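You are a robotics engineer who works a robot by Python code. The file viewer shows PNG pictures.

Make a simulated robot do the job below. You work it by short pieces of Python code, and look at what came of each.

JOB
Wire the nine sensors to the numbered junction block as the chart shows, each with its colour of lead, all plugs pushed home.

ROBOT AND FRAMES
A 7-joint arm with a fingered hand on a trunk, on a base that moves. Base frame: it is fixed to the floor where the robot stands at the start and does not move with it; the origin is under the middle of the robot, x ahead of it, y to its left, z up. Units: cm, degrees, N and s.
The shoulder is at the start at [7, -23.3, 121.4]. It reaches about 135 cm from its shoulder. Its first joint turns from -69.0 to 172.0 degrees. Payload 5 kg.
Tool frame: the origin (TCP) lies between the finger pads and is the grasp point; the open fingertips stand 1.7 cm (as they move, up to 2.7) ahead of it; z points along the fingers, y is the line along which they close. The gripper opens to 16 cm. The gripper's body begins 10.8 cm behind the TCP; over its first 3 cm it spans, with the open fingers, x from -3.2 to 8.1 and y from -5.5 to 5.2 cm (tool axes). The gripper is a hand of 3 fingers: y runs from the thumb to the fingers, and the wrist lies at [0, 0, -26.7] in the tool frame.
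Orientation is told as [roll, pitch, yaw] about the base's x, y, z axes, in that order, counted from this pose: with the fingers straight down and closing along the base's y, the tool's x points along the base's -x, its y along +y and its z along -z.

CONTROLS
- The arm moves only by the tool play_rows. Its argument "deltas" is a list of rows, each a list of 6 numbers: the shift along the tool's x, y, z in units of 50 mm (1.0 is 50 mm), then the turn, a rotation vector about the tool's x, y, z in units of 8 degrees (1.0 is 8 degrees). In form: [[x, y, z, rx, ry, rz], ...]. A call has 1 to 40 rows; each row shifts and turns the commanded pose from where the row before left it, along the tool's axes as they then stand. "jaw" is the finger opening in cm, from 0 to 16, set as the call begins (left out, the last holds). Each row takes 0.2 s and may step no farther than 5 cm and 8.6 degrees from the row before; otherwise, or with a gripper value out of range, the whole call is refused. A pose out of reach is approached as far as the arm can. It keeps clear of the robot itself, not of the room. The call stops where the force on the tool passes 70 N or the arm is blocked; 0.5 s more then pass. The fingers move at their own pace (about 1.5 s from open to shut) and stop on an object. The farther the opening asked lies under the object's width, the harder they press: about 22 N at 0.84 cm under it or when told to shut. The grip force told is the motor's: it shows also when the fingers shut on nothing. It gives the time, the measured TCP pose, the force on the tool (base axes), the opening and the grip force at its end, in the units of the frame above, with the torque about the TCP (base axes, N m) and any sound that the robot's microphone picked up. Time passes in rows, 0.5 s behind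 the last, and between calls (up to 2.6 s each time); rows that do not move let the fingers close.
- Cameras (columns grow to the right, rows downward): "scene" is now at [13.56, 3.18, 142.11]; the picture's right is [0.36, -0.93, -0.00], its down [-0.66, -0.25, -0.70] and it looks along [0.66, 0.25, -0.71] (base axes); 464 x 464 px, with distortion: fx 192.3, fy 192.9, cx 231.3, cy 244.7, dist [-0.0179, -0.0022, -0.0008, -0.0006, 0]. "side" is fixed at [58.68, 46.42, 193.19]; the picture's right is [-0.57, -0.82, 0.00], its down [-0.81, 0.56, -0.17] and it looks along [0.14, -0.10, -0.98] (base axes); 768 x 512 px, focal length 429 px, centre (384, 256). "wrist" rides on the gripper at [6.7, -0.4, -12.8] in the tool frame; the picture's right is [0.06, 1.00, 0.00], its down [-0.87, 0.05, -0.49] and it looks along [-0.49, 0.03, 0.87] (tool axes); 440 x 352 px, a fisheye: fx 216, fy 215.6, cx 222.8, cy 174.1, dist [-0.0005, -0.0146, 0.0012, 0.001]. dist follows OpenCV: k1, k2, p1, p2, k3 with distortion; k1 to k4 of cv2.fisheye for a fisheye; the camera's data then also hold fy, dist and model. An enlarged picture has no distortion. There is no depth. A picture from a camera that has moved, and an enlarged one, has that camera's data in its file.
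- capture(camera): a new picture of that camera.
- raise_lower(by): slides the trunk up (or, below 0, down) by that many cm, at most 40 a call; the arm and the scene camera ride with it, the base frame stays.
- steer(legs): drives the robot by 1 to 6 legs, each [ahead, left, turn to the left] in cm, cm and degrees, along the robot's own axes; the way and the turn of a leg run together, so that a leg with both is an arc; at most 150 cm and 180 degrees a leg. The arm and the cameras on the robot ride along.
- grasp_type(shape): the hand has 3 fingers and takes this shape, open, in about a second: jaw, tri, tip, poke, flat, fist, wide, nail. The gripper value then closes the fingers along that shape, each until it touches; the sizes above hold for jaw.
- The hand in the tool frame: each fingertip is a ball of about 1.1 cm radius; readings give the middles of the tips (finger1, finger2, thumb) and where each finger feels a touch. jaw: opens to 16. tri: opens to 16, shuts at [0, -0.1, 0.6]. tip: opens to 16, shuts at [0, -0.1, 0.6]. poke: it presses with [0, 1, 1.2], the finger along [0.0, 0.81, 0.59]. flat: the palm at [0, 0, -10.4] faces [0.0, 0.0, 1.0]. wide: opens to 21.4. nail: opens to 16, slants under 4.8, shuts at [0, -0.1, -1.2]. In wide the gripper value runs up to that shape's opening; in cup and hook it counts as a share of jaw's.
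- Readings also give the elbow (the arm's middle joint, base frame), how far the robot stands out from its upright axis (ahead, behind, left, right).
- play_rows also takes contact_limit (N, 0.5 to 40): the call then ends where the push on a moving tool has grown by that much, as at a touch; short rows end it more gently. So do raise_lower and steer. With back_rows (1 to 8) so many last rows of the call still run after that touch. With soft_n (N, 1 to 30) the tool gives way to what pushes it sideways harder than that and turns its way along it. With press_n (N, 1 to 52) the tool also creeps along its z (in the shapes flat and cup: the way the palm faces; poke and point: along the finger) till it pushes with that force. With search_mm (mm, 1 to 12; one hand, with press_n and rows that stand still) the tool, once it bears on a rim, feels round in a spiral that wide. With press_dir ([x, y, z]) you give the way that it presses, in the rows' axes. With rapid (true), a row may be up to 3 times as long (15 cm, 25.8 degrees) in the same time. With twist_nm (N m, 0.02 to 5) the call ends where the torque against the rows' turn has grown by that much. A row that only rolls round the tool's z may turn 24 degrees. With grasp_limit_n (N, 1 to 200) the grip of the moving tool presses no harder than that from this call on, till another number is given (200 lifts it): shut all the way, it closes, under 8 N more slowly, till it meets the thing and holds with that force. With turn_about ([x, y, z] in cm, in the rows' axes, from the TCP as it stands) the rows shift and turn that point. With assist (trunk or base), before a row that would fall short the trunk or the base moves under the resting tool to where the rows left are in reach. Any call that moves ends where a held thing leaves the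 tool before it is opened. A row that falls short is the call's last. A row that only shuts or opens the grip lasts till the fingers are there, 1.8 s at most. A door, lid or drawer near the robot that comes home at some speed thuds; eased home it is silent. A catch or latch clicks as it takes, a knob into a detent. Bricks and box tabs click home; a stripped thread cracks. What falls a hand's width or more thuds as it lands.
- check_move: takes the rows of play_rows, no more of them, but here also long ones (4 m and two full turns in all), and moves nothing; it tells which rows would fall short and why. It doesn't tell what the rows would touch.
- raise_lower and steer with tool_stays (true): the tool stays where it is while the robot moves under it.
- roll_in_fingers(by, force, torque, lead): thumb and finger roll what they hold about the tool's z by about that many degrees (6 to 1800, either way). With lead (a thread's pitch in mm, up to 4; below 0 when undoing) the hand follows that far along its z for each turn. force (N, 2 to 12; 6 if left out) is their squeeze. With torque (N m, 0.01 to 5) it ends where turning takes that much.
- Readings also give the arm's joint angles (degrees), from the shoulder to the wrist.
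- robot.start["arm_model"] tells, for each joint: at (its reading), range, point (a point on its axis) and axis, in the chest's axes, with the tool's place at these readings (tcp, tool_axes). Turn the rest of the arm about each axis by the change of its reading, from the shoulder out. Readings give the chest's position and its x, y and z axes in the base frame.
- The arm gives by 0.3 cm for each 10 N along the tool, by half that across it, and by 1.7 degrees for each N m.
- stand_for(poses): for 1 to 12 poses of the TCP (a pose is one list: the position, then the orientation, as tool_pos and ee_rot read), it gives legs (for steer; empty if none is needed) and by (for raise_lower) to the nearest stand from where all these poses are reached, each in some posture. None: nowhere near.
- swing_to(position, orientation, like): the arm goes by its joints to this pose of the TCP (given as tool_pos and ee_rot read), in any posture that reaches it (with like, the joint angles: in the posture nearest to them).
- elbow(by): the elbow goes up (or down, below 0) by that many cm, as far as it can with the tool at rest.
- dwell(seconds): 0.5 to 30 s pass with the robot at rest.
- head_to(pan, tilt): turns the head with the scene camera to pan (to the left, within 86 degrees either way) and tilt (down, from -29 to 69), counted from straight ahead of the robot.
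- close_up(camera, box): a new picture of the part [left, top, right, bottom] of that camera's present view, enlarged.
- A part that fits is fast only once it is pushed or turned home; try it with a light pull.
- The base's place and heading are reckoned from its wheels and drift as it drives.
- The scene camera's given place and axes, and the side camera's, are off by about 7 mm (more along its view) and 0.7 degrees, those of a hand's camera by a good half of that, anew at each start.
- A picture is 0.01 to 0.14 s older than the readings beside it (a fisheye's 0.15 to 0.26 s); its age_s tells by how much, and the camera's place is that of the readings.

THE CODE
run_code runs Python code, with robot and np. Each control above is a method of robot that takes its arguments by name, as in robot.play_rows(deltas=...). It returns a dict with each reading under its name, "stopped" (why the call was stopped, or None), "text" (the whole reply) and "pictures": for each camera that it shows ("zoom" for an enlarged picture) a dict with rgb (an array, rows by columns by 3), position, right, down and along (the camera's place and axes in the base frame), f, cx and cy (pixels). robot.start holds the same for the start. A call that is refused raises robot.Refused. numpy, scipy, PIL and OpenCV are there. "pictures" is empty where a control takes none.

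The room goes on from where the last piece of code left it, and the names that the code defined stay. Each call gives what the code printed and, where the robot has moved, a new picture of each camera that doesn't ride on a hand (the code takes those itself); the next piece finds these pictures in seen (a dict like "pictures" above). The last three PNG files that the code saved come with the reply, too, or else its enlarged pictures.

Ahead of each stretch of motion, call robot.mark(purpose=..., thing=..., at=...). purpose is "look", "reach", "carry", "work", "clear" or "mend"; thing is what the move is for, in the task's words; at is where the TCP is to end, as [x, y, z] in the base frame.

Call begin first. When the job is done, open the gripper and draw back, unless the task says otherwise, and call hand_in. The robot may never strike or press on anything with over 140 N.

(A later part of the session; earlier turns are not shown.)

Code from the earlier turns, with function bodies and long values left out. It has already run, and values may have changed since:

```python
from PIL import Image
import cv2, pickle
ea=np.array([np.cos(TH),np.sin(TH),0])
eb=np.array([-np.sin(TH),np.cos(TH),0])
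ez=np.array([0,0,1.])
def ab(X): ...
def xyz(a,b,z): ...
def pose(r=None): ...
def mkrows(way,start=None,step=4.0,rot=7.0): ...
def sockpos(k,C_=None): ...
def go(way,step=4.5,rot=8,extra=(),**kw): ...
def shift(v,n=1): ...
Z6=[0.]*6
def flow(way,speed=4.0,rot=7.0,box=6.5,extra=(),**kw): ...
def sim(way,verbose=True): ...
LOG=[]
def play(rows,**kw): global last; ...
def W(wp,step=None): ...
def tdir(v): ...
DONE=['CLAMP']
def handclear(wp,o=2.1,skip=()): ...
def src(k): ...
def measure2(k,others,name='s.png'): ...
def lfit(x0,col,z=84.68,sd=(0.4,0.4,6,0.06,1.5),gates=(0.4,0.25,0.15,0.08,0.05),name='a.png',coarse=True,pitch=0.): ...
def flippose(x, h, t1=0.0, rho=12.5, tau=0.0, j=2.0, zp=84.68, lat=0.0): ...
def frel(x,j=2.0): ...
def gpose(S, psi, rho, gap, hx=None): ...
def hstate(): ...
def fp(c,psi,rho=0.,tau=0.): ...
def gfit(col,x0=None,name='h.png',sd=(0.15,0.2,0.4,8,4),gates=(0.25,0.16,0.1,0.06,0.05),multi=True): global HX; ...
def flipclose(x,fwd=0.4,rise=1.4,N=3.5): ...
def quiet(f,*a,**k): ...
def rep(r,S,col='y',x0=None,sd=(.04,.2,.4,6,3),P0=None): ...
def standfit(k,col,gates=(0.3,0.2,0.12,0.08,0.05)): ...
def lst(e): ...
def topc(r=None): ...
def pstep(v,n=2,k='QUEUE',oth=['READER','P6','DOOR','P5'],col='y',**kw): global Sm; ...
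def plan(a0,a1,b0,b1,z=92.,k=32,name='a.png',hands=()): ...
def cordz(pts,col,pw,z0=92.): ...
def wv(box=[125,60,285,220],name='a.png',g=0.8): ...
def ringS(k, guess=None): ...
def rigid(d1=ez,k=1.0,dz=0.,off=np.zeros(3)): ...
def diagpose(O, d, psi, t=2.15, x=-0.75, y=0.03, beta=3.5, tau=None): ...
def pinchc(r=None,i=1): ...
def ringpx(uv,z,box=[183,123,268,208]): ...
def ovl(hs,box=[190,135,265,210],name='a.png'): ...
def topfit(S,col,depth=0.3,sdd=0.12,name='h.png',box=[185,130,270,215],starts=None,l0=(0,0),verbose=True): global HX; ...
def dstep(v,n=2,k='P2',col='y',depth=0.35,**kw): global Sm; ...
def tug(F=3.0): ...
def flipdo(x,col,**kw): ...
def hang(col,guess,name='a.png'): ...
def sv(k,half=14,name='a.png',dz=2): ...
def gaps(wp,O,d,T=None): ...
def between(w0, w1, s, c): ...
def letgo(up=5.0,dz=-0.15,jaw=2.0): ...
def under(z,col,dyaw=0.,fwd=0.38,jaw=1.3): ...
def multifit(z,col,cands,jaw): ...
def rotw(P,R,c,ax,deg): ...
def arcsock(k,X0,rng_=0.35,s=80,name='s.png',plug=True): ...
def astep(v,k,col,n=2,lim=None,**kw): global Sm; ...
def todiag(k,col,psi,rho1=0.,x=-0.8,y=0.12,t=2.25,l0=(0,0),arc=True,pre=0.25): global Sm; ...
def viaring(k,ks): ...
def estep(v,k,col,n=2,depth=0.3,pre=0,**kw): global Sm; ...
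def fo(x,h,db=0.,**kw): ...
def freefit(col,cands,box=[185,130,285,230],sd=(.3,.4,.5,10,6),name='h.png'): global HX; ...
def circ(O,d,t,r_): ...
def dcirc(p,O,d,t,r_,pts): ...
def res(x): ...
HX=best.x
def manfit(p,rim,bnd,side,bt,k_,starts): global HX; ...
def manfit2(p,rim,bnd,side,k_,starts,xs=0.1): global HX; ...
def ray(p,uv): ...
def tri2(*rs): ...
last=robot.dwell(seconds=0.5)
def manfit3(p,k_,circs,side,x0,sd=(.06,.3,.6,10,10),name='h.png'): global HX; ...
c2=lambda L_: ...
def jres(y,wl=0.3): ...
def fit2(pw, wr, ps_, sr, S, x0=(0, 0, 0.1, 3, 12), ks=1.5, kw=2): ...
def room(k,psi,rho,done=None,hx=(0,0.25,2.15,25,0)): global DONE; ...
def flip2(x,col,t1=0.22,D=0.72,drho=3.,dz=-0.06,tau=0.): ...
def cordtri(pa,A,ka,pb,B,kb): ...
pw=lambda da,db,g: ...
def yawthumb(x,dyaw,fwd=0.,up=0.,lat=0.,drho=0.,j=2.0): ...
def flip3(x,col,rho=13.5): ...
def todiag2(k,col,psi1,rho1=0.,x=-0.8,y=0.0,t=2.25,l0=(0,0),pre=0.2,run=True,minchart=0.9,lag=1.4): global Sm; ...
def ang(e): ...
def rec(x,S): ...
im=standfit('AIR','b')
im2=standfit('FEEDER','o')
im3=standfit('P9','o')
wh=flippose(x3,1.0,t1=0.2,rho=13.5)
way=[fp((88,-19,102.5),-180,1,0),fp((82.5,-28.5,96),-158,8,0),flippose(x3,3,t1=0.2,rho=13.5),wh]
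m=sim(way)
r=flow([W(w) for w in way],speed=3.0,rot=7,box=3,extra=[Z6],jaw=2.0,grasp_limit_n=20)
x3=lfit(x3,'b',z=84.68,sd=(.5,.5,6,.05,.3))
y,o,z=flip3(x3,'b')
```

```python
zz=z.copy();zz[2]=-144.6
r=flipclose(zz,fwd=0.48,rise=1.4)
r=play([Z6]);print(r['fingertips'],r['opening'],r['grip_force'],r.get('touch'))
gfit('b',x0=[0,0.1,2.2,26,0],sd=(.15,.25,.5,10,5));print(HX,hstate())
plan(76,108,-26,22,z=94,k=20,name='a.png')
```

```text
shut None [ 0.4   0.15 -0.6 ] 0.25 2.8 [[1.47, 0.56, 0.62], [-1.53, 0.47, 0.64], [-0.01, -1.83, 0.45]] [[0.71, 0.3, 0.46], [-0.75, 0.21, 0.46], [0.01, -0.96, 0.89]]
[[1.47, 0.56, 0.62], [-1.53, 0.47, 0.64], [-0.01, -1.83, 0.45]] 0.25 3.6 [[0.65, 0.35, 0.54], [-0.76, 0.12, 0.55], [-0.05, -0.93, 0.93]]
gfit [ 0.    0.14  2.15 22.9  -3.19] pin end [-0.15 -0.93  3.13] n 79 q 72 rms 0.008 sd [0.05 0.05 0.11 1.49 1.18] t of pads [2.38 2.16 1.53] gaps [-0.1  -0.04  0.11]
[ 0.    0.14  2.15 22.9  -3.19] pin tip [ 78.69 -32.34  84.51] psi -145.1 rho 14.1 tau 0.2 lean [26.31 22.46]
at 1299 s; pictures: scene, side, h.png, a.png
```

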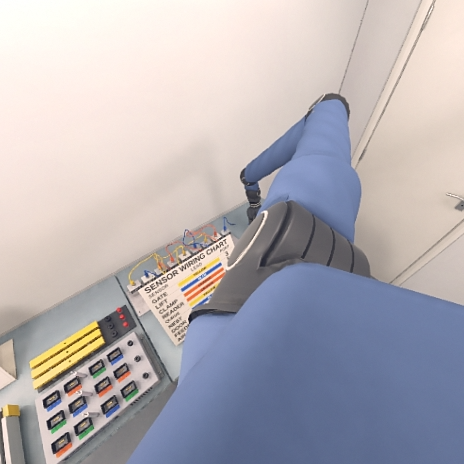

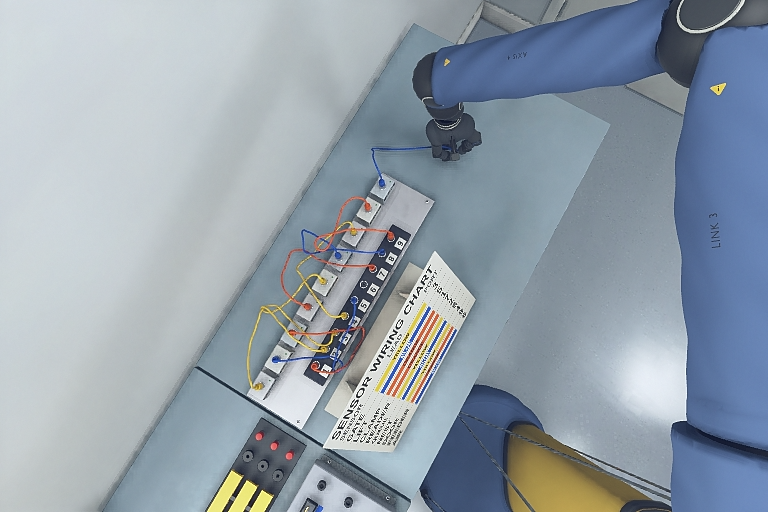

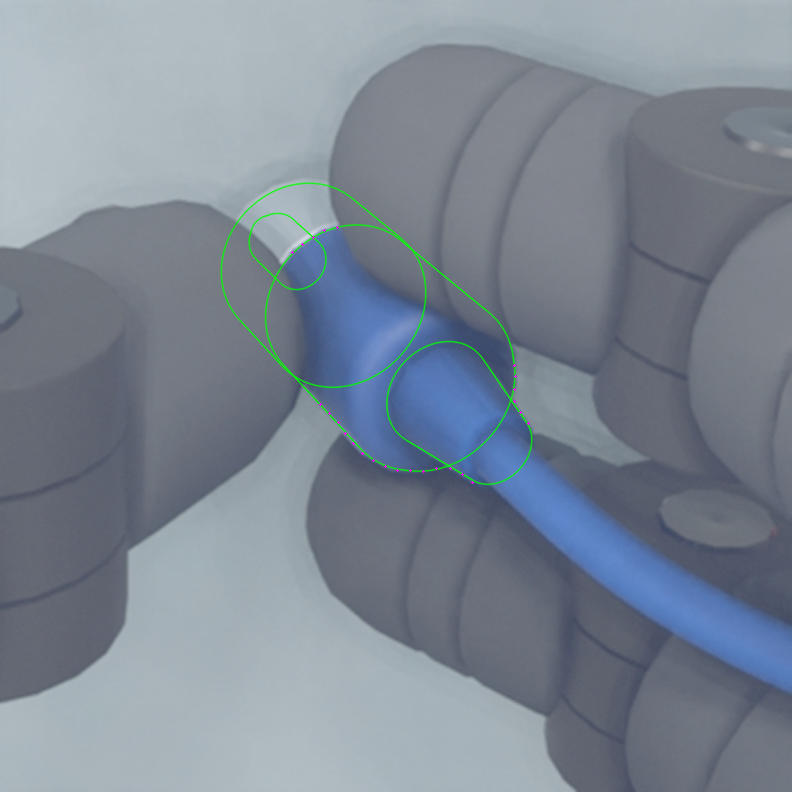

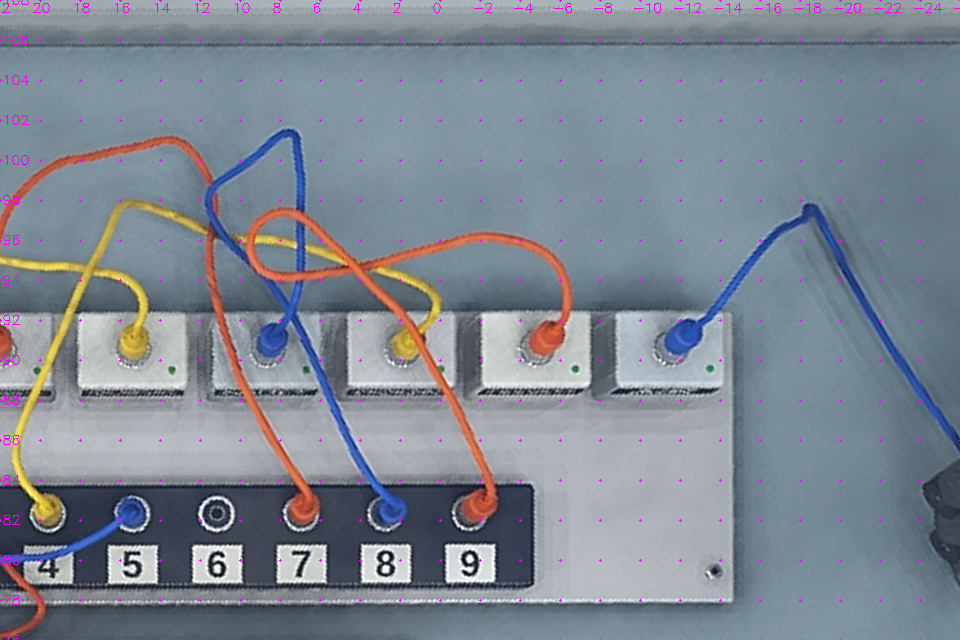

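```python
k='P6';col='b';OTH=[];S=sockpos(k);psi=-174;rho=-8.5
way=[gpose(xyz(79.8,-30,88.5),-148,9,0),gpose(xyz(83.5,-22,96),-158,-1,0),gpose(xyz(85,-10,99.3),-168,-6,0),gpose(xyz(83.6,0,98.3),-173,-7,0),gpose(xyz(83.1,9.3,97),psi,-8,0),gpose(S,psi,rho,5.0)]
ext=[gpose(S,psi,rho,1.5),gpose(S,psi,rho,-0.3)];hx=np.array([0,0.45,2.0,8.5,0]);ext+=[gpose(S,psi,rho,-0.9,hx)]
m=sim(way+ext);print(m)
for w in way[1:]+ext: print(handclear(w,0.6))
```

```text
[ 81. -29.  92.] [ 28. 100. -76.  86. -53.  13.  75.] m 30 chart 25.2 wall 18.7
    [ 84. -22.  99.] [ 34. 107. -75.  98. -48.  12.  92.] m 32 chart 19.9 wall 19.8
    [ 86. -10. 103.] [ 38. 107. -71. 111. -50.   3. 112.] m 33 chart 11.4 wall 21.8
    [ 84.   0. 102.] [ 39. 103. -69. 119. -53.  -6. 127.] m 25 chart 6.0 wall 22.4
    [ 84.   9. 101.] [ 40.  95. -65. 124. -59. -14. 137.] m 20 chart 4.9 wall 23.8
    [83. 11. 96.] [ 38.  92. -68. 122. -55. -18. 137.] m 21 chart 4.0 wall 24.5
    [83. 11. 92.] [ 36.  90. -70. 120. -52. -20. 135.] m 24 chart 3.5 wall 24.5
    [83. 11. 91.] [ 36.  89. -70. 118. -50. -21. 134.] m 26 chart 3.2 wall 24.4
    [82. 11. 90.] [ 36.  87. -71. 119. -54. -25. 136.] m 25 chart 2.1 wall 25.0
(20.44870321742713, 2.0765387950971874, 18.704307509008018, 0.004816516632264722)
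sens 9.8 block 17.0 wall 20.0 table 13.9 plug 8.0 AIR
sens 11.5 block 14.2 wall 19.2 table 17.4 plug 6.9 AIR
sens 10.9 block 12.6 wall 20.8 table 16.4 plug 7.2 P8
sens 9.9 block 11.3 wall 21.5 table 15.1 plug 6.3 NEST
sens 6.0 block 6.7 wall 21.7 table 10.5 plug 3.1 P5
sens 3.3 block 3.2 wall 21.7 table 7.0 plug 2.2 P5
sens 2.1 block 1.4 wall 21.7 table 5.2 plug 1.7 P5
sens 2.7 block 0.7 wall 22.7 table 4.6 plug 1.3 P5
at 1299 s; pictures: none, as the robot has not moved
```

```python
robot.mark(purpose='carry',thing='blue AIR lead to port 6',at=[float(v) for v in W(ext[1])[0]])
r=flow([W(w) for w in way],speed=2.1,rot=5,box=3,extra=[Z6],jaw=0,grasp_limit_n=3.8)
gfit('b',x0=HX,sd=(.1,.25,.4,8,4));Sm=measure2(k,OTH);print(hstate())
wv([110,40,350,280],'a.png',0.7)
```

```text
rows 30
t 1305.4 stopped: None
  tool_pos [71.38, 43.75, 95.94] | ee_rot [8.6, 3.1, -58.9] | ft_force [-0.1, -1.4, 0.1] | torque [0.02, 0.02, 0.0] | opening 0.24 | grip_force 3.5 | fingertips [[1.47, 0.56, 0.62], [-1.51, 0.33, 0.63], [-0.09, -1.83, 0.4]] | joint angles [36.8, 92.3, -67.0, 122.1, -54.5, -18.4, 135.9] | elbow [63.8, 1.74, 151.59]
  * touch [[0.74, 0.25, 0.51], [-0.66, 0.31, 0.59], [0.02, -0.83, 0.88]]
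  * joints allow a turn about the tool's z of [30.0, -300.0]
   pinch ab [83.4   9.95 95.36] psi 71.4 tilt 6.4 roll 3.8 elbow ab [ 59. -24. 152.] chart 3.6 wall 25.0
gfit [ 0.04  0.14  2.06 21.48 -4.62] pin end [-0.18 -0.83  3.07] n 78 q 72 rms 0.010 sd [0.04 0.04 0.1  1.37 1.08] t of pads [2.31 1.98 1.52] gaps [-0.14 -0.06  0.15]
   P6 off [-0.04  0.09] q 0.69
socket shift [-0.07  0.02 -0.  ] rot [0. 0. 0.] sd [0.04 0.03 0.15] px 0.0 ['P6']
pin end - socket [ 0.13 -0.19  5.08]
pin tip [82.98 10.6  92.48] psi -174.2 rho -8.6 tau -3.1 lean [12.49  2.96]
at 1305 s; pictures: scene, side, h.png, s.png, a.png
```

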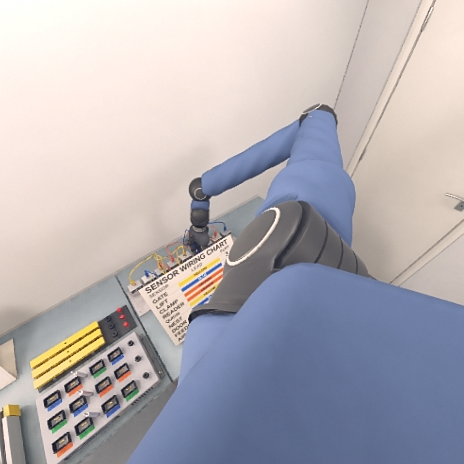

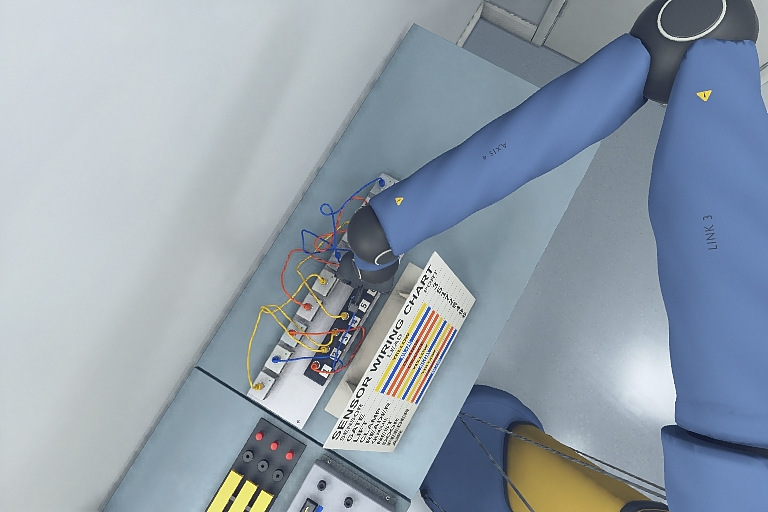

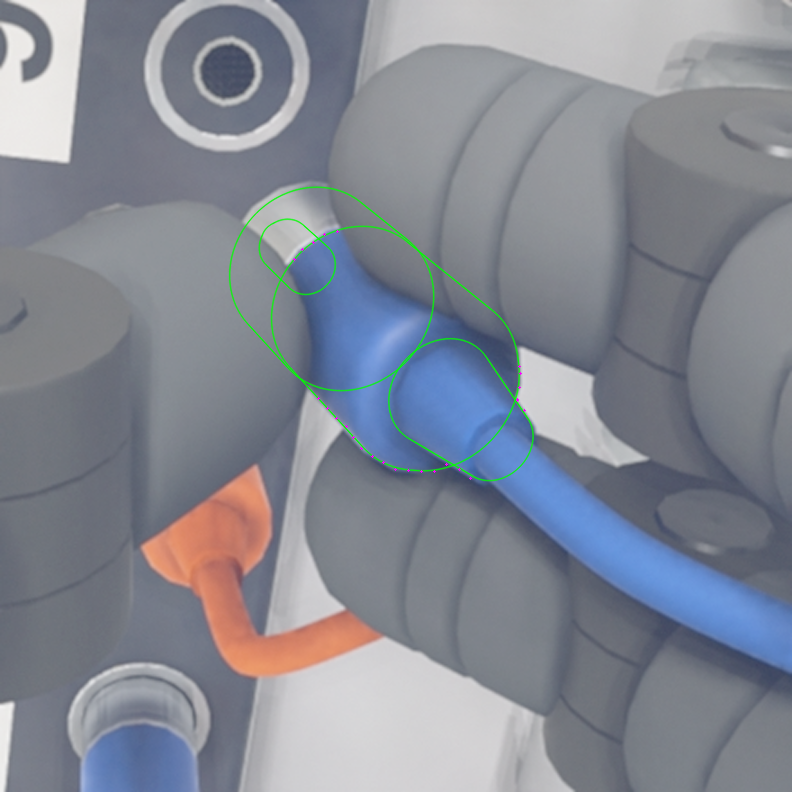

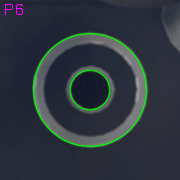

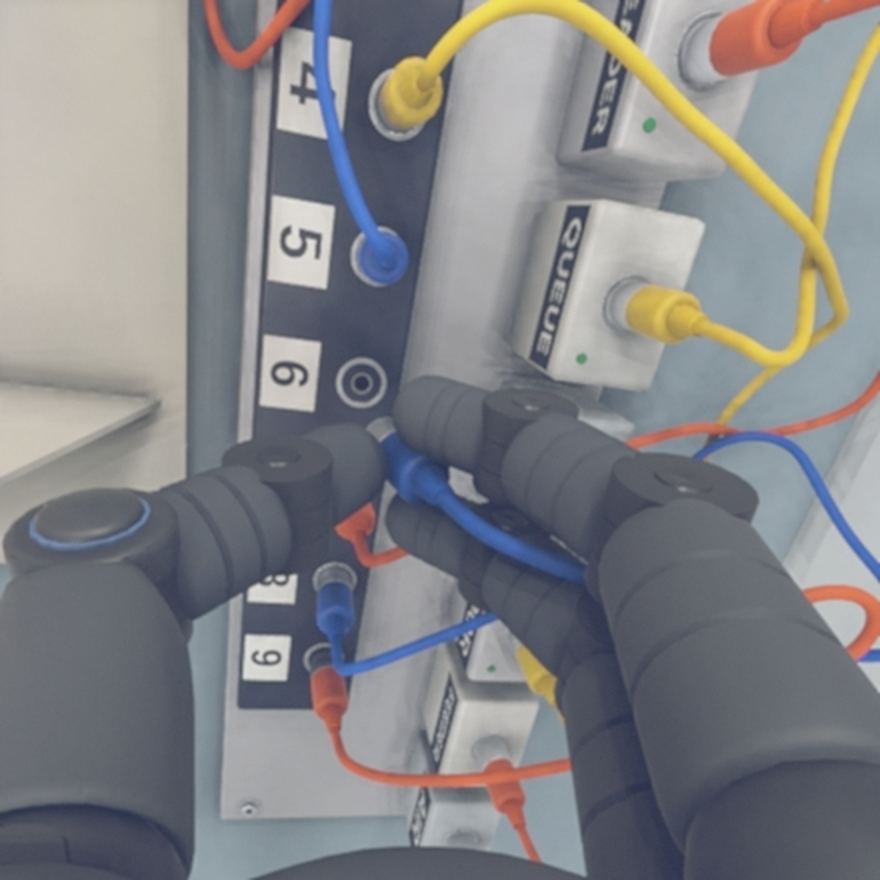

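```python
rho=-9.5
m=sim([gpose(Sm,psi,rho,1.0),gpose(Sm,psi,rho,-0.9,np.array([0,0.45,2.0,9.5,0]))]);assert m[1]>1.4
r=go([W(gpose(Sm,psi,rho,2.0),1.0),W(gpose(Sm,psi,rho,1.0),0.5)],rot=3,extra=[Z6])
gfit('b',x0=HX,sd=(.05,.2,.3,6,3));Sm=measure2(k,OTH);print(hstate())
```

```text
[83. 11. 92.] [ 34.  91. -70. 119. -48. -19. 133.] m 25 chart 2.9 wall 25.0
    [82. 11. 90.] [ 34.  88. -70. 119. -52. -26. 135.] m 25 chart 1.6 wall 25.6
t 1307.1 stopped: None
  tool_pos [71.05, 43.71, 91.9] | ee_rot [9.3, 4.9, -59.2] | ft_force [0.5, 0.2, -0.1] | torque [-0.01, -0.02, -0.02] | opening 0.24 | grip_force 3.5 | fingertips [[1.47, 0.56, 0.62], [-1.51, 0.33, 0.63], [-0.09, -1.83, 0.4]] | joint angles [33.9, 91.2, -69.5, 119.8, -47.1, -19.3, 132.9] | elbow [64.05, 2.13, 150.74]
  * touch [[0.66, 0.3, 0.51], [-0.69, 0.31, 0.47], [0.04, -0.84, 0.91]]
  * joints allow a turn about the tool's z of [40.0, -300.0]
   pinch ab [83.08 10.08 91.3 ] psi 71.0 tilt 8.3 roll 3.7 elbow ab [ 59. -24. 151.] chart 2.6 wall 25.3
gfit [ 0.03  0.15  2.07 21.06 -4.75] pin end [-0.19 -0.81  3.08] n 77 q 66 rms 0.014 sd [0.03 0.03 0.08 1.25 1.04] t of pads [2.31 1.98 1.53] gaps [-0.13 -0.06  0.16]
   P6 off [0.06 0.23] q 0.27
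socket shift [-0.08  0.14 -0.01] rot [0. 0. 0.] sd [0.04 0.03 0.15] px 0.0 ['P6']
pin end - socket [-0.12 -0.11  1.04]
pin tip [82.72 10.81 88.43] psi -174.9 rho -9.3 tau -4.9 lean [11.58  1.16]
at 1307 s; pictures: scene, side, h.png, s.png
```

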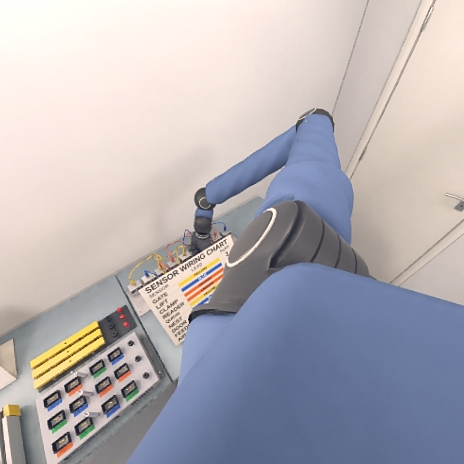

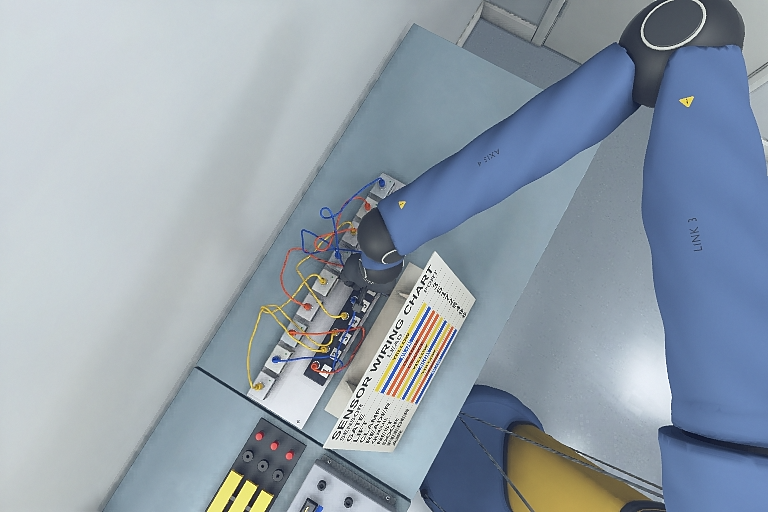

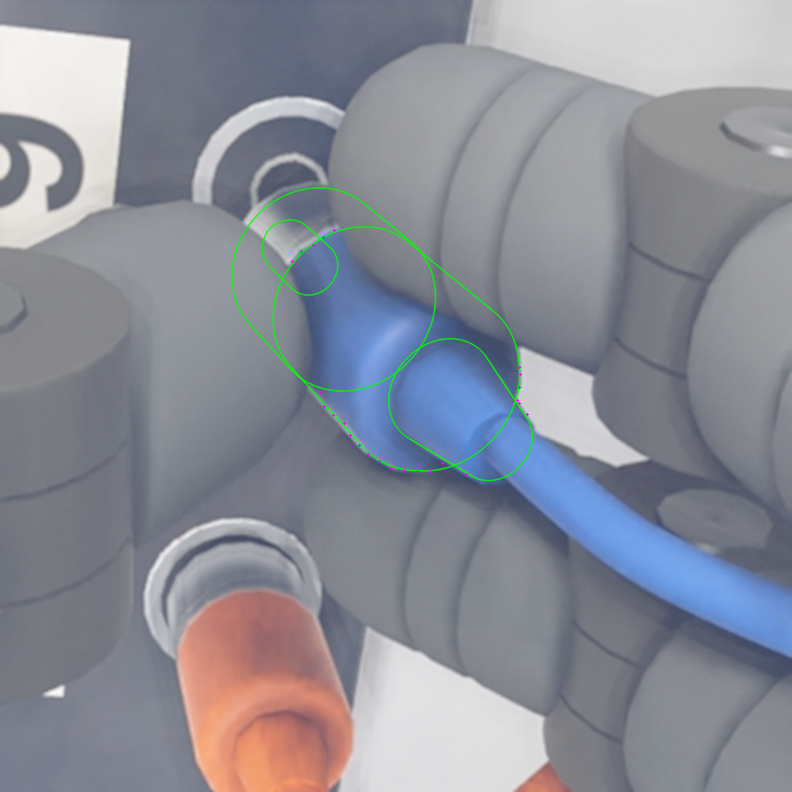

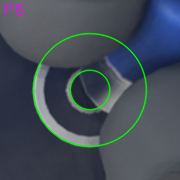

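```python
S1=Sm-0.04*eb
r=play(mkrows([W(gpose(S1,psi,rho,0.25),0.3),W(gpose(S1,psi,rho,-0.28),0.14)],rot=3)+[Z6,Z6],jaw=0,grasp_limit_n=3.8)
quiet(gfit0,col,x0=HX,sd=(.04,.2,.4,6,3),multi=False);Sm=arcsock(k,Sm,rng_=0.35);rep(r,Sm,col);print(r['fingertips'])
```

```text
arc P6 off [ 0.03 -0.01] from nominal [-0.05  0.13 -0.01] q 0.29 pin end - socket [ 0.19 -0.01 -0.29]
heard None None F [0.34 0.09 2.13] z 90.51 hx [ 0.03  0.26  2.04 20.88 -7.51] pin [ 0.22 -0.02 -0.31] lean [11.   3.9] tips y [0.41, 0.33, -1.74] g 3.7 th [-0.01, -0.66, 0.79]
[[1.47, 0.41, 0.62], [-1.51, 0.33, 0.63], [0.04, -1.74, 0.37]]
at 1309 s; pictures: scene, side, s.png, h.png
```

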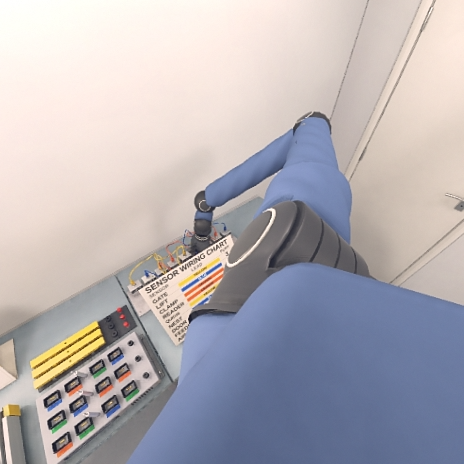

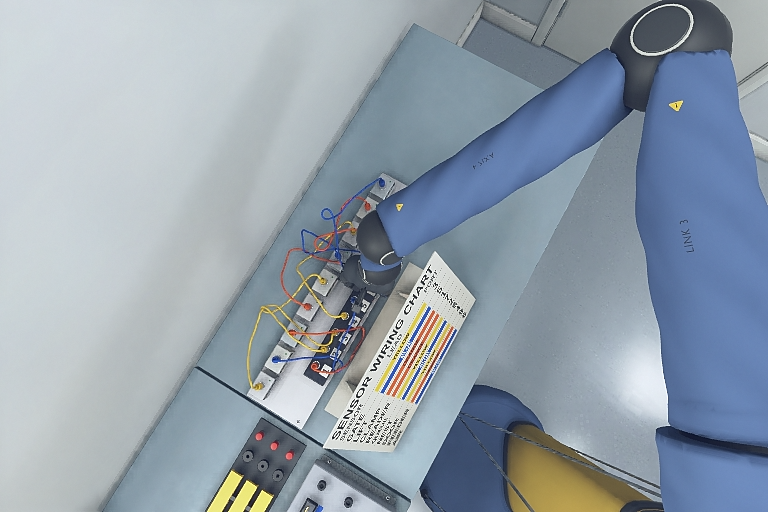

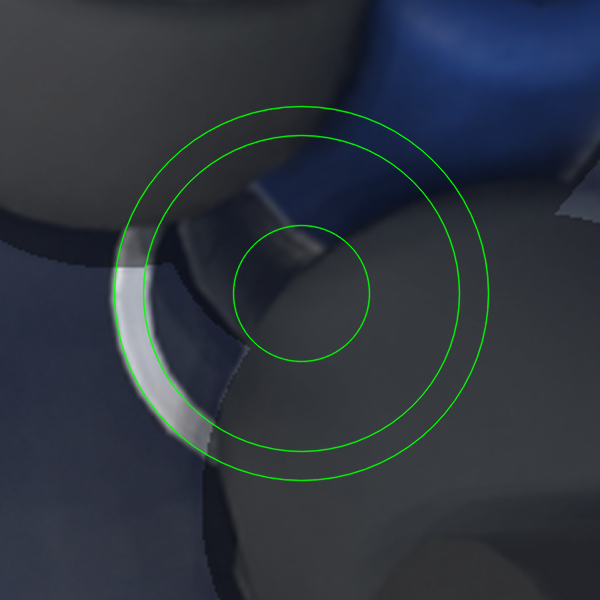

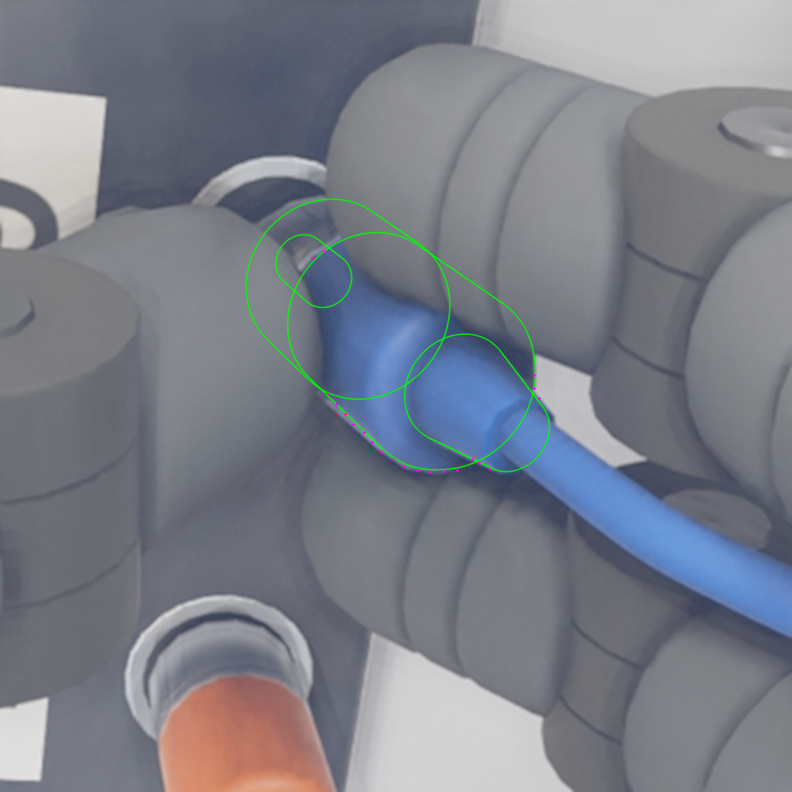

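```python
robot.mark(purpose='work',thing='press the blue plug into port 6',at=[float(v) for v in pose()[0]-0.6*ez-0.8*ea])
r=play(shift(xyz(-0.5,-0.1,0.03),4)+[Z6,Z6],press_n=2.0,press_dir=tdir(-ez))
quiet(gfit0,col,x0=HX+[0,0.03,0,-4,1],sd=(.04,.2,.4,6,3),multi=False);Sm=arcsock(k,Sm,rng_=0.35);rep(r,Sm,col);print(r['fingertips'])
```

```text
arc P6 off [-0.04 -0.07] from nominal [-0.1   0.07 -0.01] q 0.22 pin end - socket [-0.01  0.12 -0.22]
heard None None F [0.29 0.03 1.47] z 90.61 hx [ 0.04  0.45  2.04 15.83 -7.81] pin [ 0.01  0.12 -0.21] lean [6.  3.6] tips y [0.44, 0.33, -1.63] g 3.6 th None
[[1.44, 0.44, 0.45], [-1.51, 0.33, 0.63], [-0.02, -1.63, 0.37]]
at 1311 s; pictures: scene, side, s.png, h.png
```

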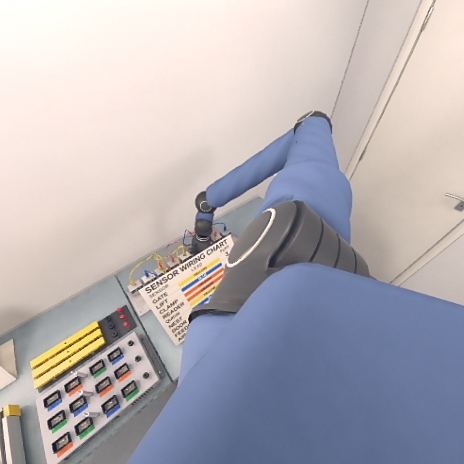

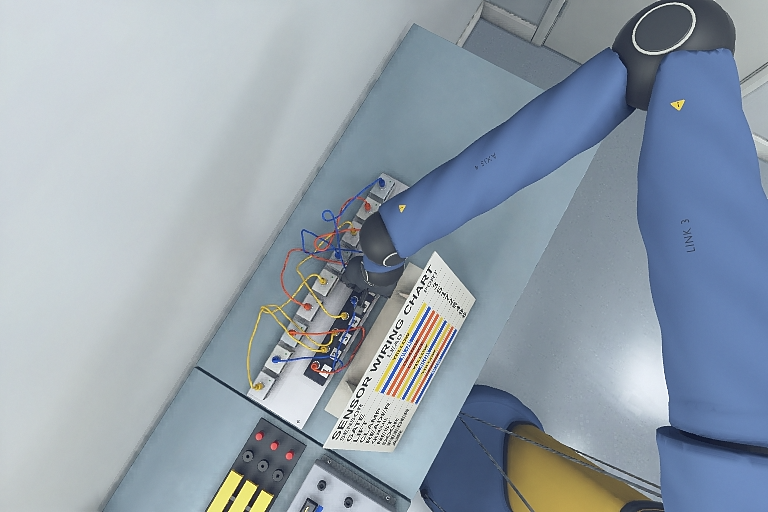

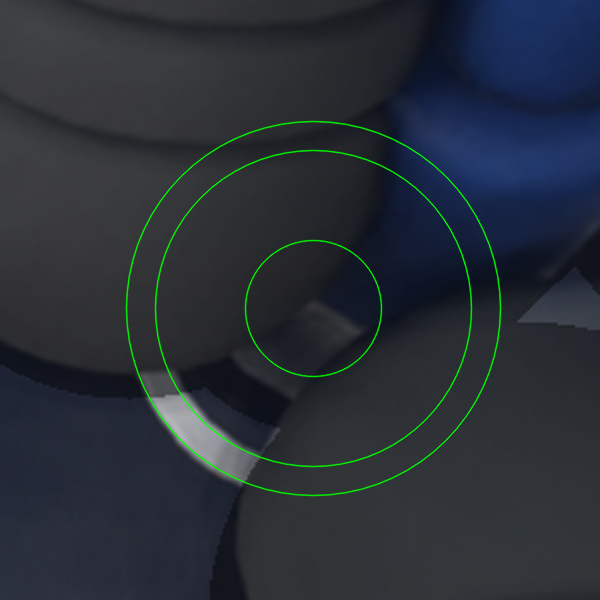

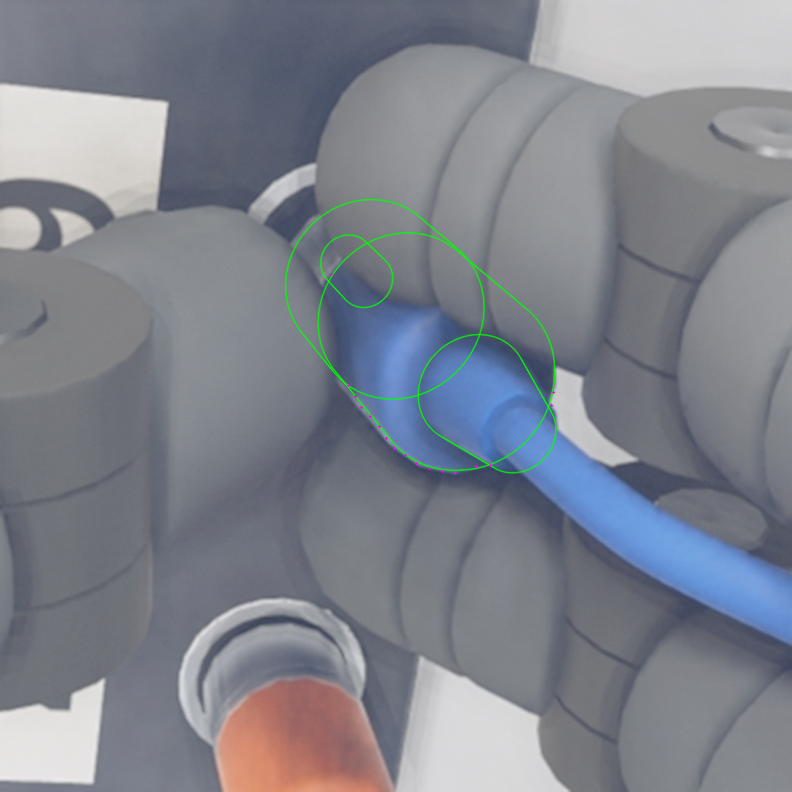

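```python
print(last.get('touch'),last['opening'])
r=play(shift(xyz(-0.2,-0.15,-0.1),2)+shift(xyz(-0.03,-0.02,-0.3),3)+[Z6,Z6],jaw=0,grasp_limit_n=4.2)
quiet(gfit0,col,x0=HX+[0,0.03,-0.1,-3,2],sd=(.04,.2,.4,6,3),multi=False);rep(r,Sm,col);print(r['fingertips'],r.get('touch'),r['opening'])
```

```text
[[0.84, 0.66, 0.21], [-0.7, 0.4, 0.7], None] 0.14
heard None stopped in row 6: the held thing left the tool; th F [-0.34 -0.5  -1.8 ] z 90.33 hx [ 0.05  0.53  1.78 15.45 -5.15] pin [ 0.13  0.03 -0.22] lean [6.  0.9] tips y [0.29, 0.31, -1.63] g 2.8 th None
[[1.54, 0.29, 0.48], [-1.54, 0.31, 0.61], [-0.02, -1.63, 0.37]] [[0.83, 0.58, 0.03], [-0.57, 0.44, 0.6], None] 0.12
at 1312 s; pictures: scene, side, h.png
```

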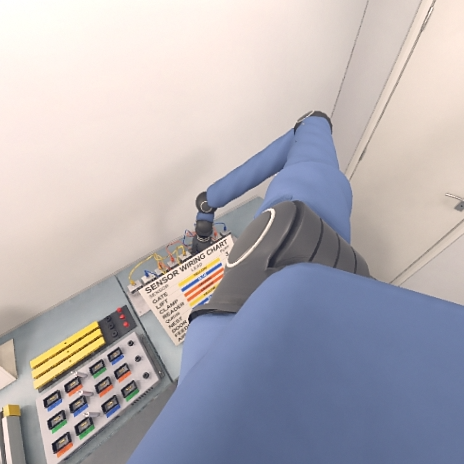

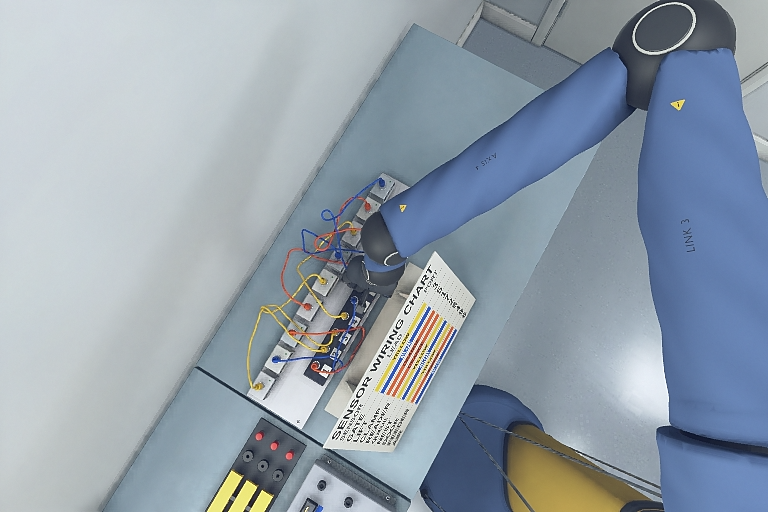

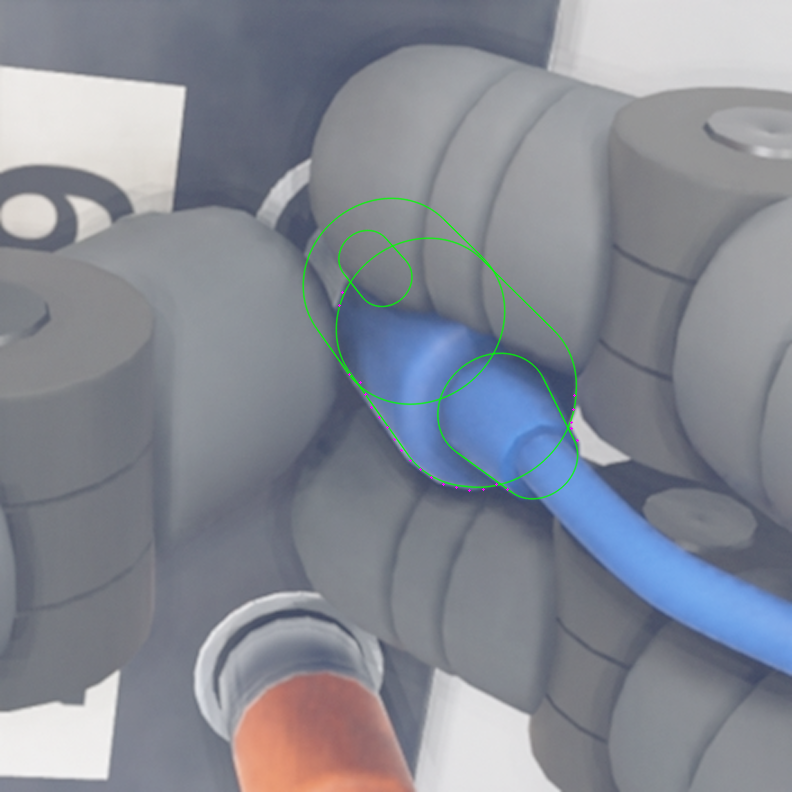

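```python
print(last['text'])
r=robot.dwell(seconds=0.6);print(r['text'])
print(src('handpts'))
wv([170,115,290,235],'a.png',0.7)
```

```text
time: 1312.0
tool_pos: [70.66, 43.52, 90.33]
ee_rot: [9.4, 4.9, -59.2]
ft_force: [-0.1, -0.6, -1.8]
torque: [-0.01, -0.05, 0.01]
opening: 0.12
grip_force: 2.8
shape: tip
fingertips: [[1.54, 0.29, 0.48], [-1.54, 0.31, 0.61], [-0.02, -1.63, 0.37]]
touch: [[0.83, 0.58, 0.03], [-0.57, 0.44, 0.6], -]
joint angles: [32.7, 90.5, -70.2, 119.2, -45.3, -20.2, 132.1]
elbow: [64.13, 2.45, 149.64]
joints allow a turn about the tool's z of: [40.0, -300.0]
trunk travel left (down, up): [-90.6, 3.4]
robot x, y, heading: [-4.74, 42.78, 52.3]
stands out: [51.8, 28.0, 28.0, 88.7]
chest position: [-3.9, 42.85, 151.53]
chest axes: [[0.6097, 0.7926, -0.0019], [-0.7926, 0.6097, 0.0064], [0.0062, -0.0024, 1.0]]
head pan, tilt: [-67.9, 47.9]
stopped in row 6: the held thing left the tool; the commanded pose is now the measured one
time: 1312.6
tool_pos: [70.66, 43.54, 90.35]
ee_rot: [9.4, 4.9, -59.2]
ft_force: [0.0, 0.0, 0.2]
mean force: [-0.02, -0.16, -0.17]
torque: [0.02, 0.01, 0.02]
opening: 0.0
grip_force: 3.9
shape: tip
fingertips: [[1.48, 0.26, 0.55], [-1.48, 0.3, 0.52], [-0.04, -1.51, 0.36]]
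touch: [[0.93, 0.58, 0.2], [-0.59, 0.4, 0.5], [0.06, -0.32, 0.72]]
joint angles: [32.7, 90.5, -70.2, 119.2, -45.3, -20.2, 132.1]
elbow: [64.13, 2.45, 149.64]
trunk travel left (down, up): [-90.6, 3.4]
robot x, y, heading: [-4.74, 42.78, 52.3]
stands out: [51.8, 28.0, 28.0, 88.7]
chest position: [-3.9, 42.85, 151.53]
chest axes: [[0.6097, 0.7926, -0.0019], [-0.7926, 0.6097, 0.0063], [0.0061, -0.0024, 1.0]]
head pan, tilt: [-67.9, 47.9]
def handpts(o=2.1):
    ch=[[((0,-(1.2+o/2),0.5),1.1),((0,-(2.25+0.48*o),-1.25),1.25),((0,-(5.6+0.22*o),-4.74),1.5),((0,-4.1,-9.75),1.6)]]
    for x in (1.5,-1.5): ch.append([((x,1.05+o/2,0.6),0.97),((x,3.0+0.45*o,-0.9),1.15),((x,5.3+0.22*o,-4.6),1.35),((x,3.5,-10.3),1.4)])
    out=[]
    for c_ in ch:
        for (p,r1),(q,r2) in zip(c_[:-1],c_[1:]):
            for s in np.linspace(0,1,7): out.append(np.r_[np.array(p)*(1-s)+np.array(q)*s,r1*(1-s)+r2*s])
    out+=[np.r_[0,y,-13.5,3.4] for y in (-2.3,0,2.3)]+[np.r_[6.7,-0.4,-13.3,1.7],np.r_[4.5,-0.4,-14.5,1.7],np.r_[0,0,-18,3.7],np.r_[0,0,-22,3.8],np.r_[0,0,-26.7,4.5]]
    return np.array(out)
at 1313 s; pictures: scene, side, a.png
```

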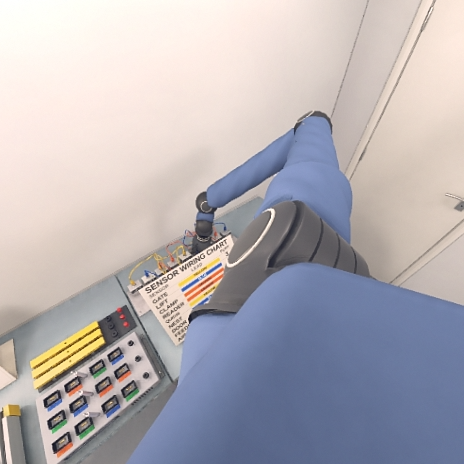

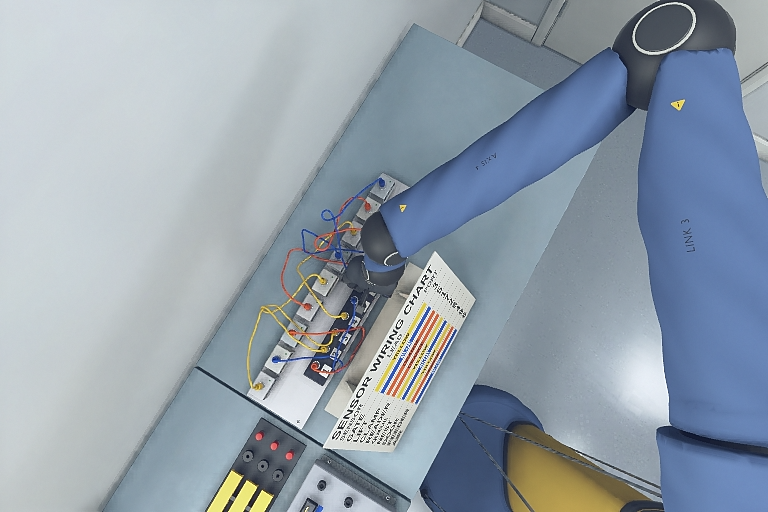

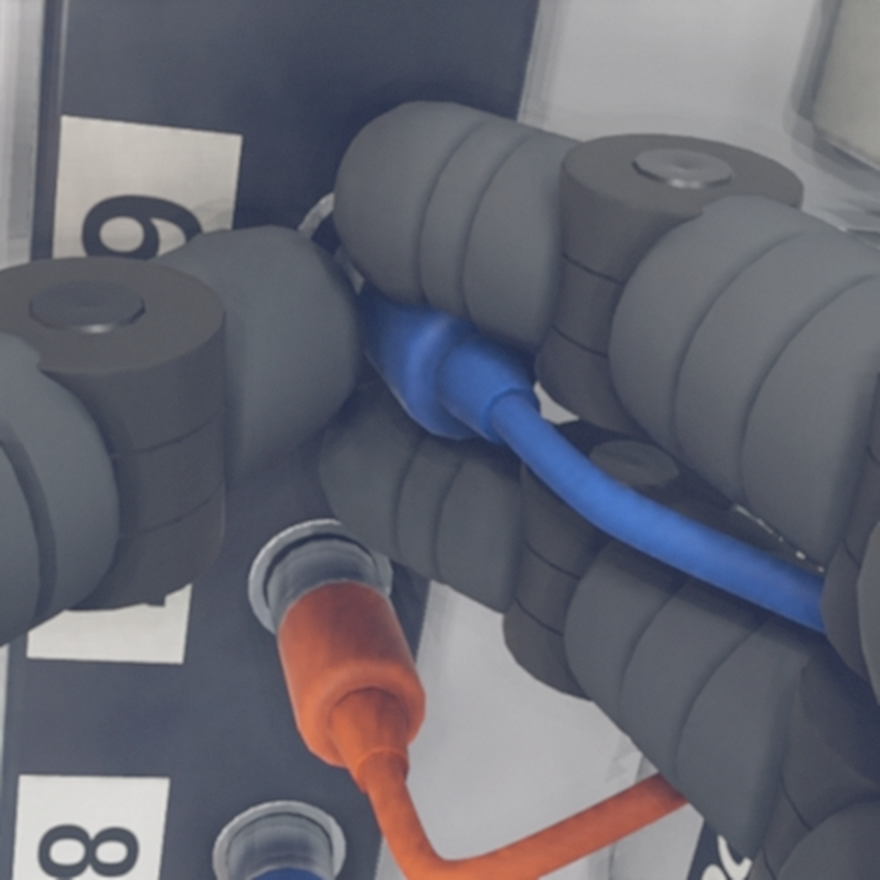

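```python
last=r;LOG.append(r)
r=play(shift(xyz(-0.05,0,-0.4),4)+[Z6,Z6],jaw=0,grasp_limit_n=4.2)
rep(r,Sm,col);print(r['fingertips'],r.get('touch'),r['opening'])
```

```text
heard None None F [0.15 0.82 4.4 ] z 90.28 hx [ 0.04  0.61  1.71 12.59 -5.63] pin [ 0.08 -0.07 -0.2 ] lean [3.1 1. ] tips y [0.13, 0.1, -1.4] g 3.7 th [0.0, -0.47, 0.57]
[[1.46, 0.13, 0.52], [-1.57, 0.1, 0.55], [-0.03, -1.4, 0.45]] [[0.79, 0.11, 0.84], [-0.69, -0.04, 1.01], [0.0, -0.47, 0.57]] 0.0
at 1314 s; pictures: scene, side, h.png
```

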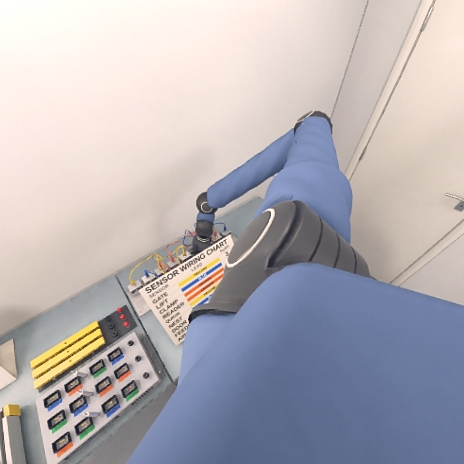

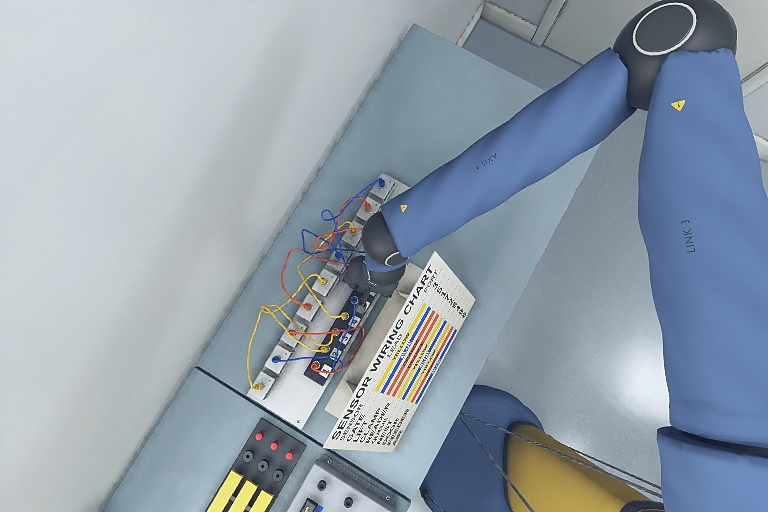

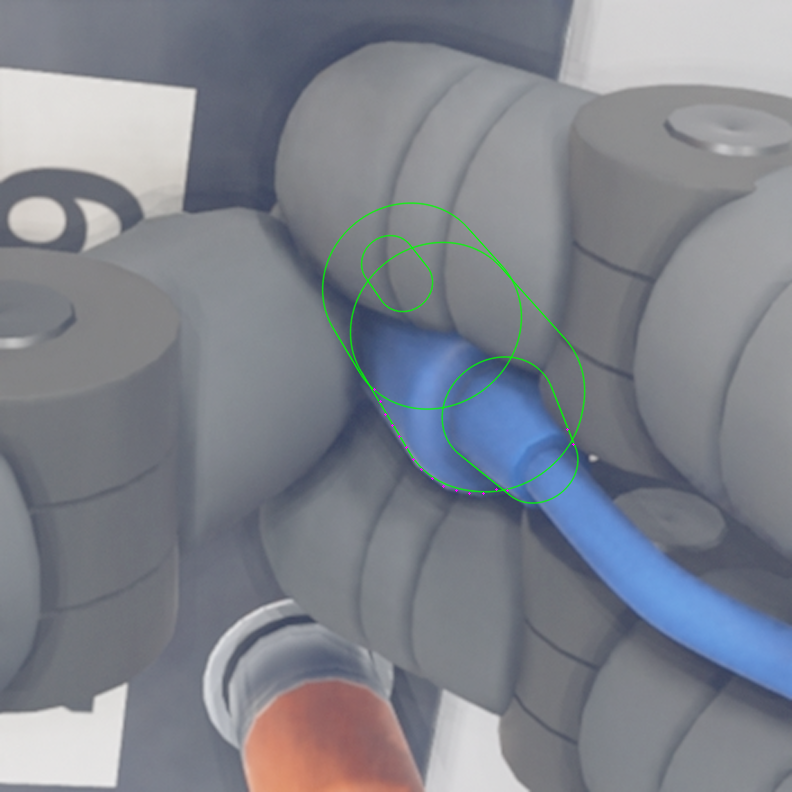

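```python
r=play(shift(xyz(-0.03,0.02,-0.38),3)+[Z6,Z6],jaw=0,grasp_limit_n=4.2)
rep(r,Sm,col);print(r['fingertips'],r.get('touch'),r['opening'])
```

```text
heard None None F [-0.63  0.02  8.42] z 89.98 hx [ 0.04  0.62  1.43 11.81 -5.02] pin [ 0.16 -0.09 -0.22] lean [2.4 0.3] tips y [-0.16, -0.03, -1.4] g 4.4 th None
[[1.51, -0.16, 0.52], [-1.5, -0.03, 0.55], [-0.03, -1.4, 0.45]] [[0.67, 0.02, 0.78], [-0.76, 0.14, 0.83], None] 0.0
at 1315 s; pictures: scene, side, h.png
```

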